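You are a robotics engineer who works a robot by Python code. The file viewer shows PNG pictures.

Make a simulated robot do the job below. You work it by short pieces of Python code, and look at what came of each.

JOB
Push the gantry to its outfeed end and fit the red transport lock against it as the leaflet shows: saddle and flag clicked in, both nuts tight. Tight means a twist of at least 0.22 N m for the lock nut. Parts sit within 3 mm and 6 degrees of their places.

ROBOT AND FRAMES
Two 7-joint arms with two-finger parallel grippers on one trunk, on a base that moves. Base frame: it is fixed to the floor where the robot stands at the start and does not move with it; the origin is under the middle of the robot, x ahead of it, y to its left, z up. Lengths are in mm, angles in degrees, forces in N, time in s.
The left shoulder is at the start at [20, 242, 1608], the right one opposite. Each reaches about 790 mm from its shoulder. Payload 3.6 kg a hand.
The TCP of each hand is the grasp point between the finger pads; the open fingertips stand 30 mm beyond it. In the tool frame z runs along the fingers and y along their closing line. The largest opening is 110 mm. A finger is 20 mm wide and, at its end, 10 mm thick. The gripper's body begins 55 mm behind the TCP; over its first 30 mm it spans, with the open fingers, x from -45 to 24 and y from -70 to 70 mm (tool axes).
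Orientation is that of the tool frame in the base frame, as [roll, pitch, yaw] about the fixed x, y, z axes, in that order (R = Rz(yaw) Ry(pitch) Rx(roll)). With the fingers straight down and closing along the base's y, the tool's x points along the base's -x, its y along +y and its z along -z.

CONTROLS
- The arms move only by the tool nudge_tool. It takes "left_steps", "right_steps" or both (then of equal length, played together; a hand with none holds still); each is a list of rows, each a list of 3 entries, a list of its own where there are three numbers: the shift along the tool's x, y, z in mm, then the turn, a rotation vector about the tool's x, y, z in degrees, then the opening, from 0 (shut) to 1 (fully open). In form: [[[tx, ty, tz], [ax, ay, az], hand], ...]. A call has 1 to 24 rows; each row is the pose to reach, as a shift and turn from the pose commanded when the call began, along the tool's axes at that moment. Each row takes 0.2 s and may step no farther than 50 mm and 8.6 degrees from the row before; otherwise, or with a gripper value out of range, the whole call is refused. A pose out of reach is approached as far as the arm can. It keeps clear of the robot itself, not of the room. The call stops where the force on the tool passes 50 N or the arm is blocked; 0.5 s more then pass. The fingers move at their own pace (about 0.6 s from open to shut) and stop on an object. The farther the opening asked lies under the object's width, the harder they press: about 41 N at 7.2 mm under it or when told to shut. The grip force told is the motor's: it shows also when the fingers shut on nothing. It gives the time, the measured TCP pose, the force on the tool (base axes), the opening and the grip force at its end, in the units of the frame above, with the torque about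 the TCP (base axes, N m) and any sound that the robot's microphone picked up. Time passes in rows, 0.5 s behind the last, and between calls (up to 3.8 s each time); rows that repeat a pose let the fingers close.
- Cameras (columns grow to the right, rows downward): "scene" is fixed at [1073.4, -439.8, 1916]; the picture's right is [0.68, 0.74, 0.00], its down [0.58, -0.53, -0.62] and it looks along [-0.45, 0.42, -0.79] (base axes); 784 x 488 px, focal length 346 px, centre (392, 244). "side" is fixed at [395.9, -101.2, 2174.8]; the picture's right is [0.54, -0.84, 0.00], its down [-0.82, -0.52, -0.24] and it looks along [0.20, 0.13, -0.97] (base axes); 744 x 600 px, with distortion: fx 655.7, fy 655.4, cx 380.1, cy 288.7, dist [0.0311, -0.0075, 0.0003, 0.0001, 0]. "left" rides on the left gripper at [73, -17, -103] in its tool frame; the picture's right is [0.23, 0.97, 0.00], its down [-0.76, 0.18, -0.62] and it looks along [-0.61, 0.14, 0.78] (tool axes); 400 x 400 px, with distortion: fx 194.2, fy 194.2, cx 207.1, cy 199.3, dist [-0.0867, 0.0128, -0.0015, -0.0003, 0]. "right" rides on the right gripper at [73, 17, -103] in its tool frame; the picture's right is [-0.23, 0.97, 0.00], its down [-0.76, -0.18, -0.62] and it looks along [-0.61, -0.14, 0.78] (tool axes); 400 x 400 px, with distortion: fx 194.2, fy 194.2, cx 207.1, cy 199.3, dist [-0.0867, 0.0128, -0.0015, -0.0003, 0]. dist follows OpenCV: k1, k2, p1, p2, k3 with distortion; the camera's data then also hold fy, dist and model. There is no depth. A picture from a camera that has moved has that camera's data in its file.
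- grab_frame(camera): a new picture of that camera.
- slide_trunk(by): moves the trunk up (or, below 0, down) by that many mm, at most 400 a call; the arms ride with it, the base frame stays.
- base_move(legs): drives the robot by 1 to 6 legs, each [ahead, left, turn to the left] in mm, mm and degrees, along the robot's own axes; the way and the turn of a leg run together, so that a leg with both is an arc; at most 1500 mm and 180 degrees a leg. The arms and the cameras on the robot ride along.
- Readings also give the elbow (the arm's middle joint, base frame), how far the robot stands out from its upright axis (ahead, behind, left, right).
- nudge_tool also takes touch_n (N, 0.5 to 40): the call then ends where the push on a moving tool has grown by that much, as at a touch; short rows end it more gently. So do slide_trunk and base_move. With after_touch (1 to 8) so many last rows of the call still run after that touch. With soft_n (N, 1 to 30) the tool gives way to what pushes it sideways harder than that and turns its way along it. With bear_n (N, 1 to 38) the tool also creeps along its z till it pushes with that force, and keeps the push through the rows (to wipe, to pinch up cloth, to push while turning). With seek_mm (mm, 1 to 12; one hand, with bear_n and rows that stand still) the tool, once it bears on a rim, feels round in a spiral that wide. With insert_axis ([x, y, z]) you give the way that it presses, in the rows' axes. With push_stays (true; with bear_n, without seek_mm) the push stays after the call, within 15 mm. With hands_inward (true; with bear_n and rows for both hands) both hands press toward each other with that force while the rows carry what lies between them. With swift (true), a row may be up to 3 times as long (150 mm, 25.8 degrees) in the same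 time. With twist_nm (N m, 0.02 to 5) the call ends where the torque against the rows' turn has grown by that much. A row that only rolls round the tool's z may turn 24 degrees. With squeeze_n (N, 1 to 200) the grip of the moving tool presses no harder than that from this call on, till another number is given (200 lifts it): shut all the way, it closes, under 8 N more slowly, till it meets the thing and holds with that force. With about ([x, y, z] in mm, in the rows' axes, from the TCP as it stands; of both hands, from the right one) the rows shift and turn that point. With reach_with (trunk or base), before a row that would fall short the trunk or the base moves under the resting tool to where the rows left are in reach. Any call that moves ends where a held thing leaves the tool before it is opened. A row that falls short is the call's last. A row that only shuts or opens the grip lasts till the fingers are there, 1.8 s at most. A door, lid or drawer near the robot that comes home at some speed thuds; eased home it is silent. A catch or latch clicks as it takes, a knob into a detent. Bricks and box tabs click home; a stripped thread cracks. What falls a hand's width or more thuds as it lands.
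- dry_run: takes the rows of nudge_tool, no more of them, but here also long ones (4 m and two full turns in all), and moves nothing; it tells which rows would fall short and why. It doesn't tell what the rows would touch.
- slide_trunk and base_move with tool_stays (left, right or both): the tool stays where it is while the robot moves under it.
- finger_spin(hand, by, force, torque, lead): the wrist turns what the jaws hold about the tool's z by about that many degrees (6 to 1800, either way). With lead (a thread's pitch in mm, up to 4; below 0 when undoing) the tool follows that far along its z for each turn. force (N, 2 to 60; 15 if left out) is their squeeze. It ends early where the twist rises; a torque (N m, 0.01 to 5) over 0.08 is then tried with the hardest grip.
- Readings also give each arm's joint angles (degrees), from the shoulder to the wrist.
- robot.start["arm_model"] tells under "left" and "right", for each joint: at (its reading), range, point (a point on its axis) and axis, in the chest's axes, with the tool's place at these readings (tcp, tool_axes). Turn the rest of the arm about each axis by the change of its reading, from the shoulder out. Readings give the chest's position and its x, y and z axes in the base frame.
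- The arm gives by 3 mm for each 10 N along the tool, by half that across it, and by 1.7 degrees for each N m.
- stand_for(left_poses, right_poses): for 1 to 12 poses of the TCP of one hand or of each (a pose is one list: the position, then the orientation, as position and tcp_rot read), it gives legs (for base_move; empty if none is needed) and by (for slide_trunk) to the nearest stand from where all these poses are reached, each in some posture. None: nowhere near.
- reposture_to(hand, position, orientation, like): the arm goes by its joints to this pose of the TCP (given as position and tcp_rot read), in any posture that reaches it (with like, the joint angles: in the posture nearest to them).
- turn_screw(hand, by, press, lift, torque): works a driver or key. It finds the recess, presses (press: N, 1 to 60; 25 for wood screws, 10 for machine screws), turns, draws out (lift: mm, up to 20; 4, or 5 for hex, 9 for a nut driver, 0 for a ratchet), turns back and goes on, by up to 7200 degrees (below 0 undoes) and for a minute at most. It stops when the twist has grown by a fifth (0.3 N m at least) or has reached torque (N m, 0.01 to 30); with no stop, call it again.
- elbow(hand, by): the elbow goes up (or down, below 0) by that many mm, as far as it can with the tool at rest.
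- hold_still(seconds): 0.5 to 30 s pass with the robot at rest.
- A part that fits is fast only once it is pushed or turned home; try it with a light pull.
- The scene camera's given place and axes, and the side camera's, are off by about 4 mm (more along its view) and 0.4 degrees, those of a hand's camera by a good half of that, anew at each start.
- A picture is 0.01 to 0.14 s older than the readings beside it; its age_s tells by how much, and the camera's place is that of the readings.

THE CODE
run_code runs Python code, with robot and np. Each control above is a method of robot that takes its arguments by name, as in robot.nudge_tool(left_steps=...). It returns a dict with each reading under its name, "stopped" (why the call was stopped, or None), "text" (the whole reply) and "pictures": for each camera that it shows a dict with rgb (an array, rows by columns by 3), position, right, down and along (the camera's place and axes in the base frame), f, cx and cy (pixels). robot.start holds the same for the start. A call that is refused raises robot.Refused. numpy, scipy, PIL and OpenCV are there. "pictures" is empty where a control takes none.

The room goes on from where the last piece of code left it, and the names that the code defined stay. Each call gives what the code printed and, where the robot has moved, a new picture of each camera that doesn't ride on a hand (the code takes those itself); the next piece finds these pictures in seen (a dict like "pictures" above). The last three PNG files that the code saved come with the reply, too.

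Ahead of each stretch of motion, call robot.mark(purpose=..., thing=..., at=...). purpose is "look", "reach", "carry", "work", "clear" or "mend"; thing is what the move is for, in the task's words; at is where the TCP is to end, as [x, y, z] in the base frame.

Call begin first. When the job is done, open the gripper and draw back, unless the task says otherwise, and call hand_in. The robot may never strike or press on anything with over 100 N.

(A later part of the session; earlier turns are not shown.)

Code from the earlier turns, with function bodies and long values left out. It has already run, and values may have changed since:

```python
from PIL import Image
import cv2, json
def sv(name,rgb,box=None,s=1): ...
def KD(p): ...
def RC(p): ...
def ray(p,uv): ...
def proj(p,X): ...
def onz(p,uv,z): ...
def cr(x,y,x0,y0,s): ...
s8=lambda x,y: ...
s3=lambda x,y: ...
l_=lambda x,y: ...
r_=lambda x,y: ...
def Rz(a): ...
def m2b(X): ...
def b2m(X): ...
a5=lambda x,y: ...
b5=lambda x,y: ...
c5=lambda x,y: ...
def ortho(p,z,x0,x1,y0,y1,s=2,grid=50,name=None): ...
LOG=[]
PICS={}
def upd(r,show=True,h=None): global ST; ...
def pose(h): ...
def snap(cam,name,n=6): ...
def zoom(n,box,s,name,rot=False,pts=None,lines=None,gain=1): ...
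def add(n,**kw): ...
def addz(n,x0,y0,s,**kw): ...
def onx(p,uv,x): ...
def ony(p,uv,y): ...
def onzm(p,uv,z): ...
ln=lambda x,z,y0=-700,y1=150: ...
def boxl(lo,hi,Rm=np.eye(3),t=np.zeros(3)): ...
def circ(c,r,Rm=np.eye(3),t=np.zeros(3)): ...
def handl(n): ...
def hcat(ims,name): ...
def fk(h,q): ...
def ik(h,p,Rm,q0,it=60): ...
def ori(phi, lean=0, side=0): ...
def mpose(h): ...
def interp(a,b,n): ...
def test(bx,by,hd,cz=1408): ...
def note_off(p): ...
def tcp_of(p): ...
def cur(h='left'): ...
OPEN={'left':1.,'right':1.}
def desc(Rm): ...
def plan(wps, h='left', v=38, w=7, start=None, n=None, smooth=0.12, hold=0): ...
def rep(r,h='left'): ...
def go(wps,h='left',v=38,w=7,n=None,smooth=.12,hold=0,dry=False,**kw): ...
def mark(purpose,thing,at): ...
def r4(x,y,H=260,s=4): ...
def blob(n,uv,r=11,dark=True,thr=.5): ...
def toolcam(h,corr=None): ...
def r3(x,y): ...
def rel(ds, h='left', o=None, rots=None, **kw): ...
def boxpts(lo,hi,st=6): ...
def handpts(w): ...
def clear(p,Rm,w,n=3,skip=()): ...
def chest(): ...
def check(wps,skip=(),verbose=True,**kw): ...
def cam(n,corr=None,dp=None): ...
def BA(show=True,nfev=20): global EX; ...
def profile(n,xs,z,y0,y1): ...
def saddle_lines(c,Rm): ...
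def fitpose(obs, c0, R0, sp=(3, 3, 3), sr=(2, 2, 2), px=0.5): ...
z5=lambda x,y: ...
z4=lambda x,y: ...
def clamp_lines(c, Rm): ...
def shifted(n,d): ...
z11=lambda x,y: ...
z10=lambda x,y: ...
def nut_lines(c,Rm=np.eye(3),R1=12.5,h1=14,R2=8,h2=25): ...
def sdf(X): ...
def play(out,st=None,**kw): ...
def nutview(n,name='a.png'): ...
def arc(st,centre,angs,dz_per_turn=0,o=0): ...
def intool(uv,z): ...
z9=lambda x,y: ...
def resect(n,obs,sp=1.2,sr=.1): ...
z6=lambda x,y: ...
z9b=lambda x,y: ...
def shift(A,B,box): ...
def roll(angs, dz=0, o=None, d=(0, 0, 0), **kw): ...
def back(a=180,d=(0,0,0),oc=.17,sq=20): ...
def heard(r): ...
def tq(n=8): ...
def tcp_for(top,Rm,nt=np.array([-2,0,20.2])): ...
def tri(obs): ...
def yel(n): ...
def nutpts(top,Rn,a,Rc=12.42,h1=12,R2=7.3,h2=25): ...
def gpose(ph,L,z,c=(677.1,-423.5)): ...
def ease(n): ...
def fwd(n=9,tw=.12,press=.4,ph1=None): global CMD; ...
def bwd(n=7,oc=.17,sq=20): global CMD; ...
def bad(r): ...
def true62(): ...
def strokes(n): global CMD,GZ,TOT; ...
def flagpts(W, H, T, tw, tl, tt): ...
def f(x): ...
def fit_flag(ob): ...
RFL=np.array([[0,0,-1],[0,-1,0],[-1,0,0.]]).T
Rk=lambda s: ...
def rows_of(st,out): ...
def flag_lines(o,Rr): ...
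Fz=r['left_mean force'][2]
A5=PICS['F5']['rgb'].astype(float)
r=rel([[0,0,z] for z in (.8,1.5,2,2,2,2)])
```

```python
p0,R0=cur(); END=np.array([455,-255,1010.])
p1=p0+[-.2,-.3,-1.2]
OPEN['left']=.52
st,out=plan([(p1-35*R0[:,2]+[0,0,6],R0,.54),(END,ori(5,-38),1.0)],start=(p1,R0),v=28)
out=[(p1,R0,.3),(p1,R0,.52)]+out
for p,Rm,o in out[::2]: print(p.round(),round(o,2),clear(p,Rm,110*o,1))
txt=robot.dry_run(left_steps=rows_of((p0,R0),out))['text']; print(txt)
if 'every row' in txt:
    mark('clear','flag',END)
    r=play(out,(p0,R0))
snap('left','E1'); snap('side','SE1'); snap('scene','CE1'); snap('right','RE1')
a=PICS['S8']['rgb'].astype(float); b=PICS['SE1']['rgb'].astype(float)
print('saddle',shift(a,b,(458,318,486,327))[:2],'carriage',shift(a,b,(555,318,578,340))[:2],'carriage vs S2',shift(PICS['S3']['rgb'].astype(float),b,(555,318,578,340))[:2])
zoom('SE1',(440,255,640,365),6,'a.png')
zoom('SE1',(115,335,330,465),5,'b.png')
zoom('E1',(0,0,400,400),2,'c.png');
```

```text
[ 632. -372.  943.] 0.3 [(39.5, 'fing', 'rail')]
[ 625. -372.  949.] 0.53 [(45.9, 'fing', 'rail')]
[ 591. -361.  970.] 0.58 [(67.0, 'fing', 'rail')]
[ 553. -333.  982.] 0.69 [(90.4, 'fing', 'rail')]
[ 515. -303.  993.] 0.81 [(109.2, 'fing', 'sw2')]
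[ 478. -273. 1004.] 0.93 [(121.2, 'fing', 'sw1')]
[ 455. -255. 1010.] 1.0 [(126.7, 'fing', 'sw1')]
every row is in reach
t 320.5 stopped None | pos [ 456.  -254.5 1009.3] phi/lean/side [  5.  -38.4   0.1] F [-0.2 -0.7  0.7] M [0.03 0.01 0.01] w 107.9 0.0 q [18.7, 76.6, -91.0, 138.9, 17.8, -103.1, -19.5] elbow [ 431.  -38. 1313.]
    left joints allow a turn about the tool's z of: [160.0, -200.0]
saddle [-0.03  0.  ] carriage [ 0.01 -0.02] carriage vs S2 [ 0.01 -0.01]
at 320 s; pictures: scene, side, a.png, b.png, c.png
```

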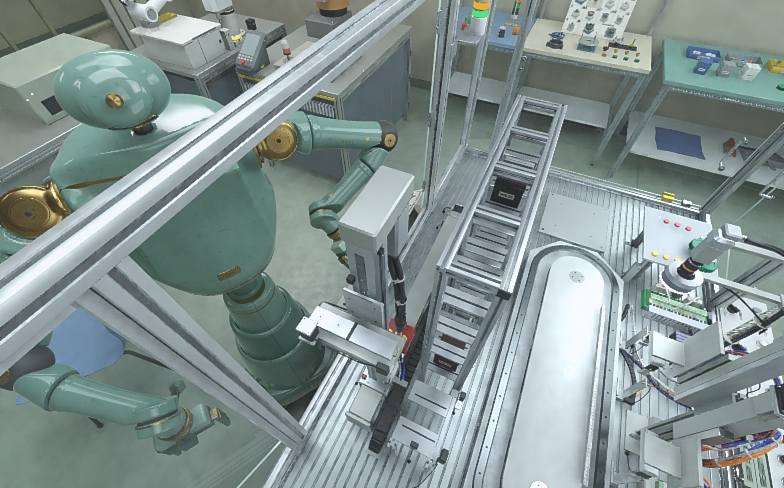

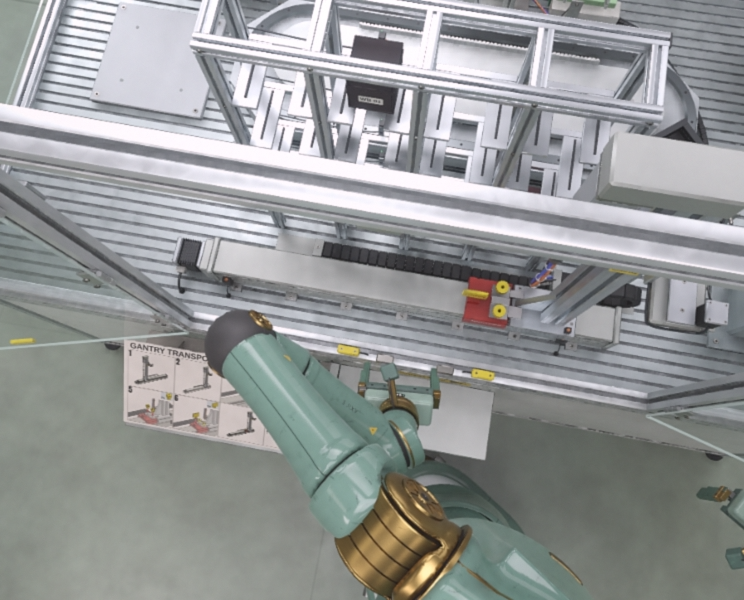

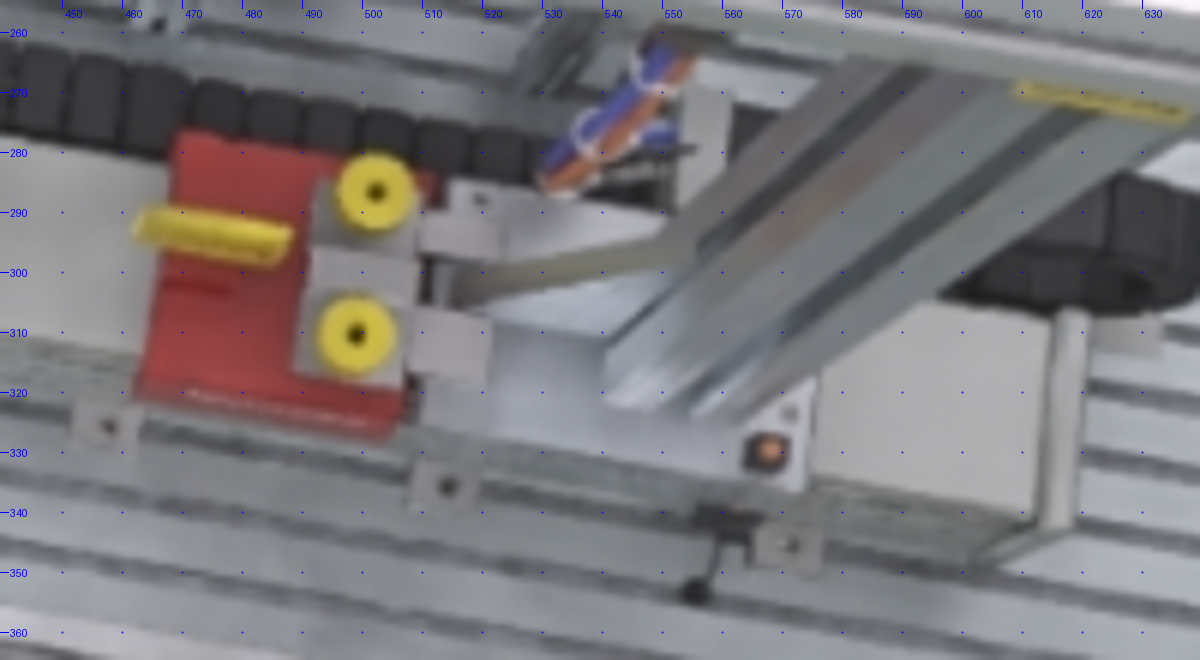

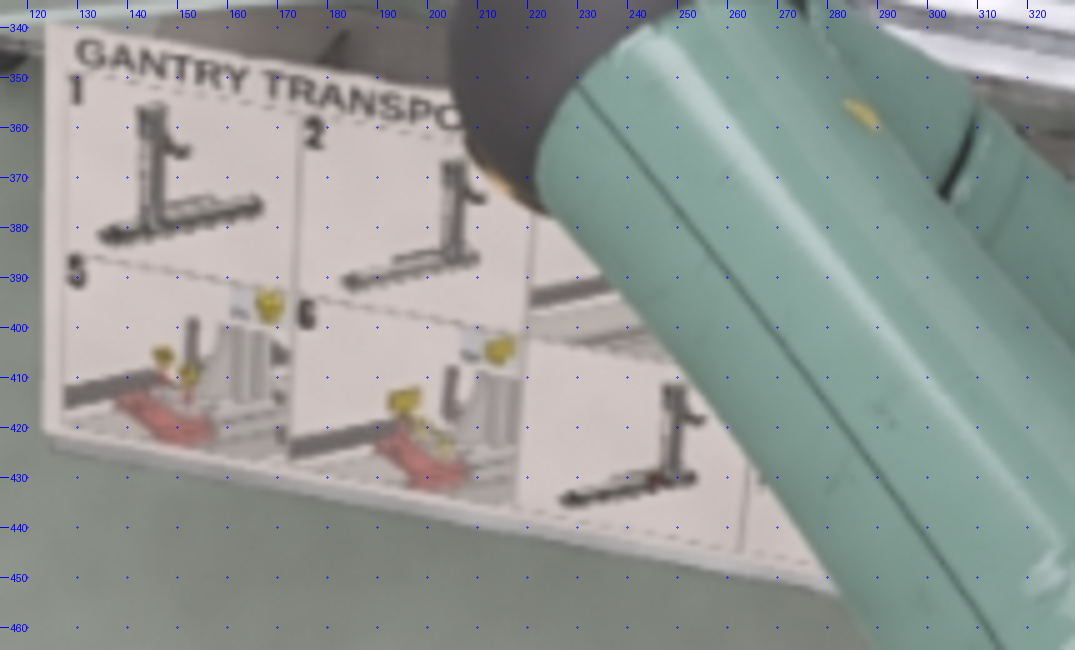

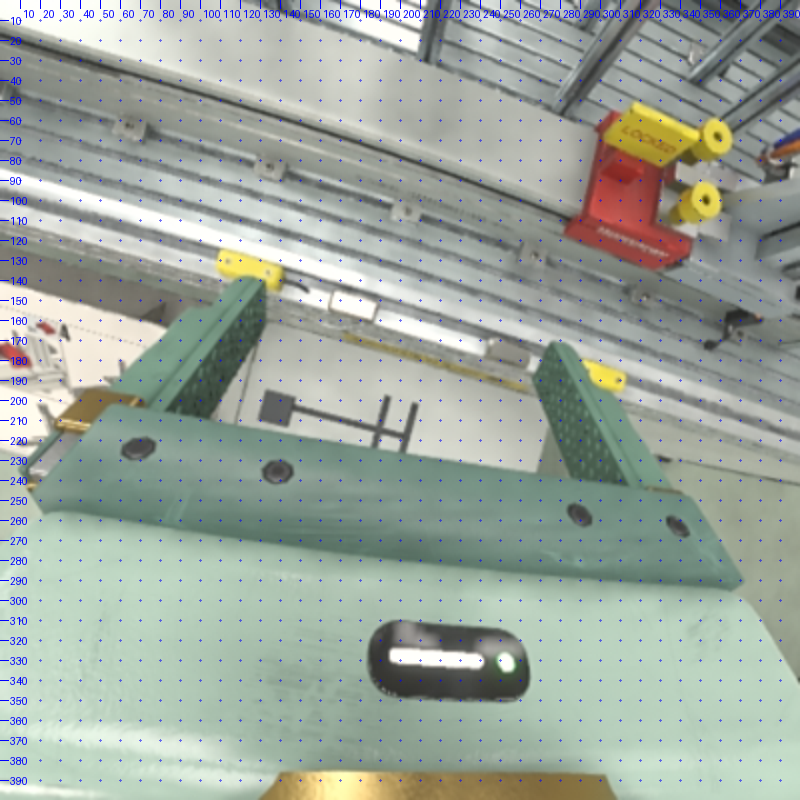

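```python
L=flag_lines(np.array([653,-371.7,908.5]),RFL)+nut_lines(np.array([677.1,-423.5,923]),np.eye(3),12,12,7.3,25)[:1]+nut_lines(np.array([628.8,-423.5,923]),np.eye(3),12,12,7.3,25)[:1]
hcat([zoom('E1',(275,40,385,140),6,None),zoom(cam('E1'),(275,40,385,140),6,None,lines=L)],'a.png')
def dif(a,b):
    A=cv2.GaussianBlur(PICS[a]['rgb'].astype(np.float32),(0,0),1); B=cv2.GaussianBlur(PICS[b]['rgb'].astype(np.float32),(0,0),1)
    m=np.abs(A-B).max(2)>25; im=PICS[b]['rgb'].copy(); im[m]=(.5*im[m]+[127,0,127]).astype(np.uint8); return Image.fromarray(im)
dif('side0','SE1').save('b.png'); dif('scene0','CE1').save('c.png')
print([(round(l['clock'],1),x) for l in LOG if 'clock' in l for x in l['text'].split('\n') if 'heard' in x])
```

```text
[(46.7, 'heard: snap'), (127.0, 'heard: pop'), (130.9, 'heard: snap'), (313.6, 'heard: snap')]
at 320 s; pictures: a.png, b.png, c.png
```

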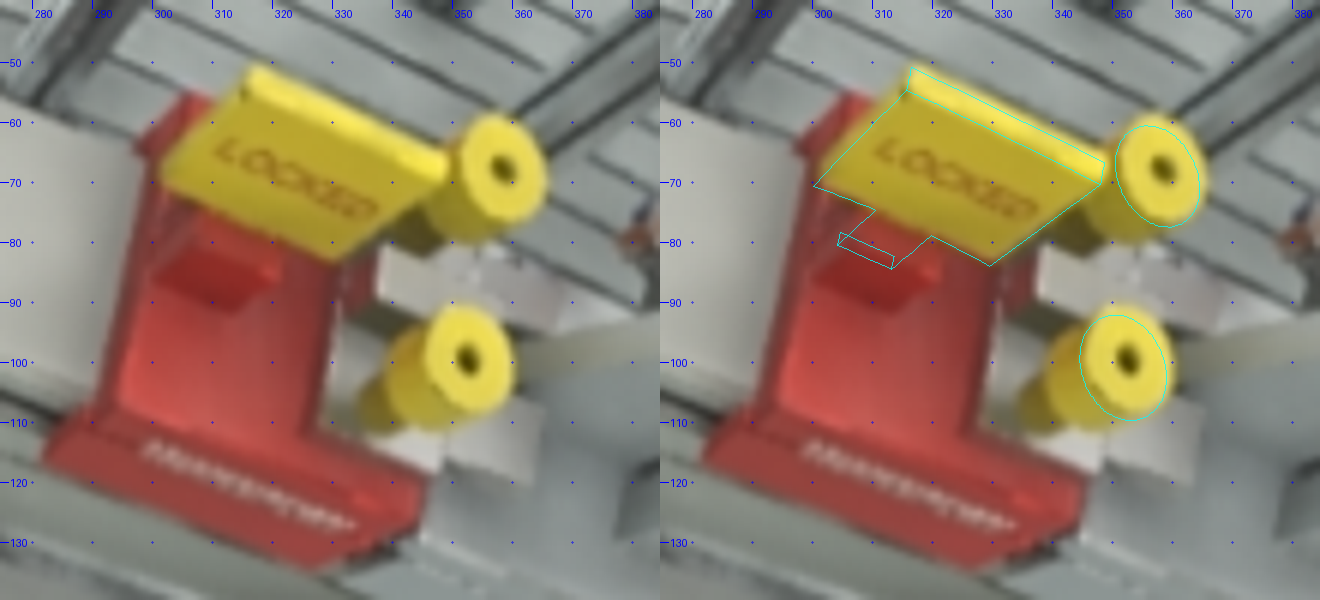

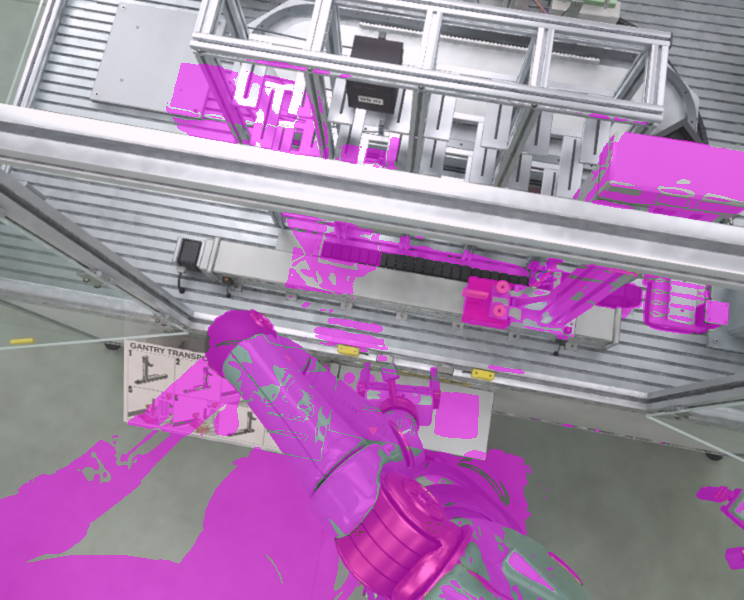

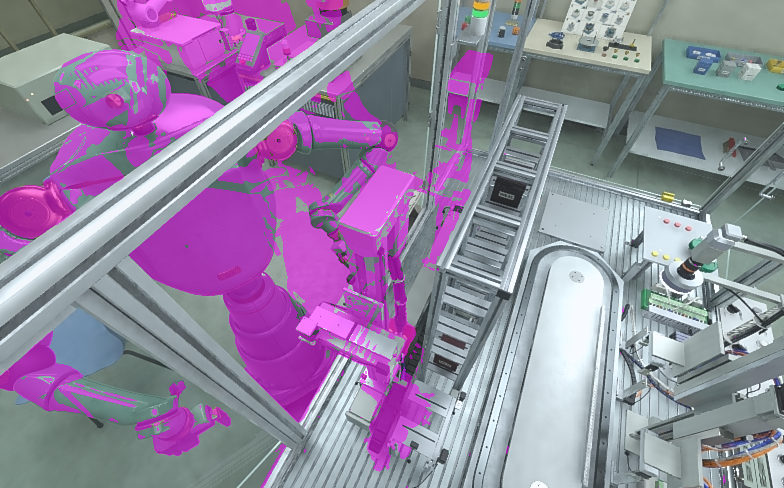

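Request:
hand_in()

```text
Handed in.
```

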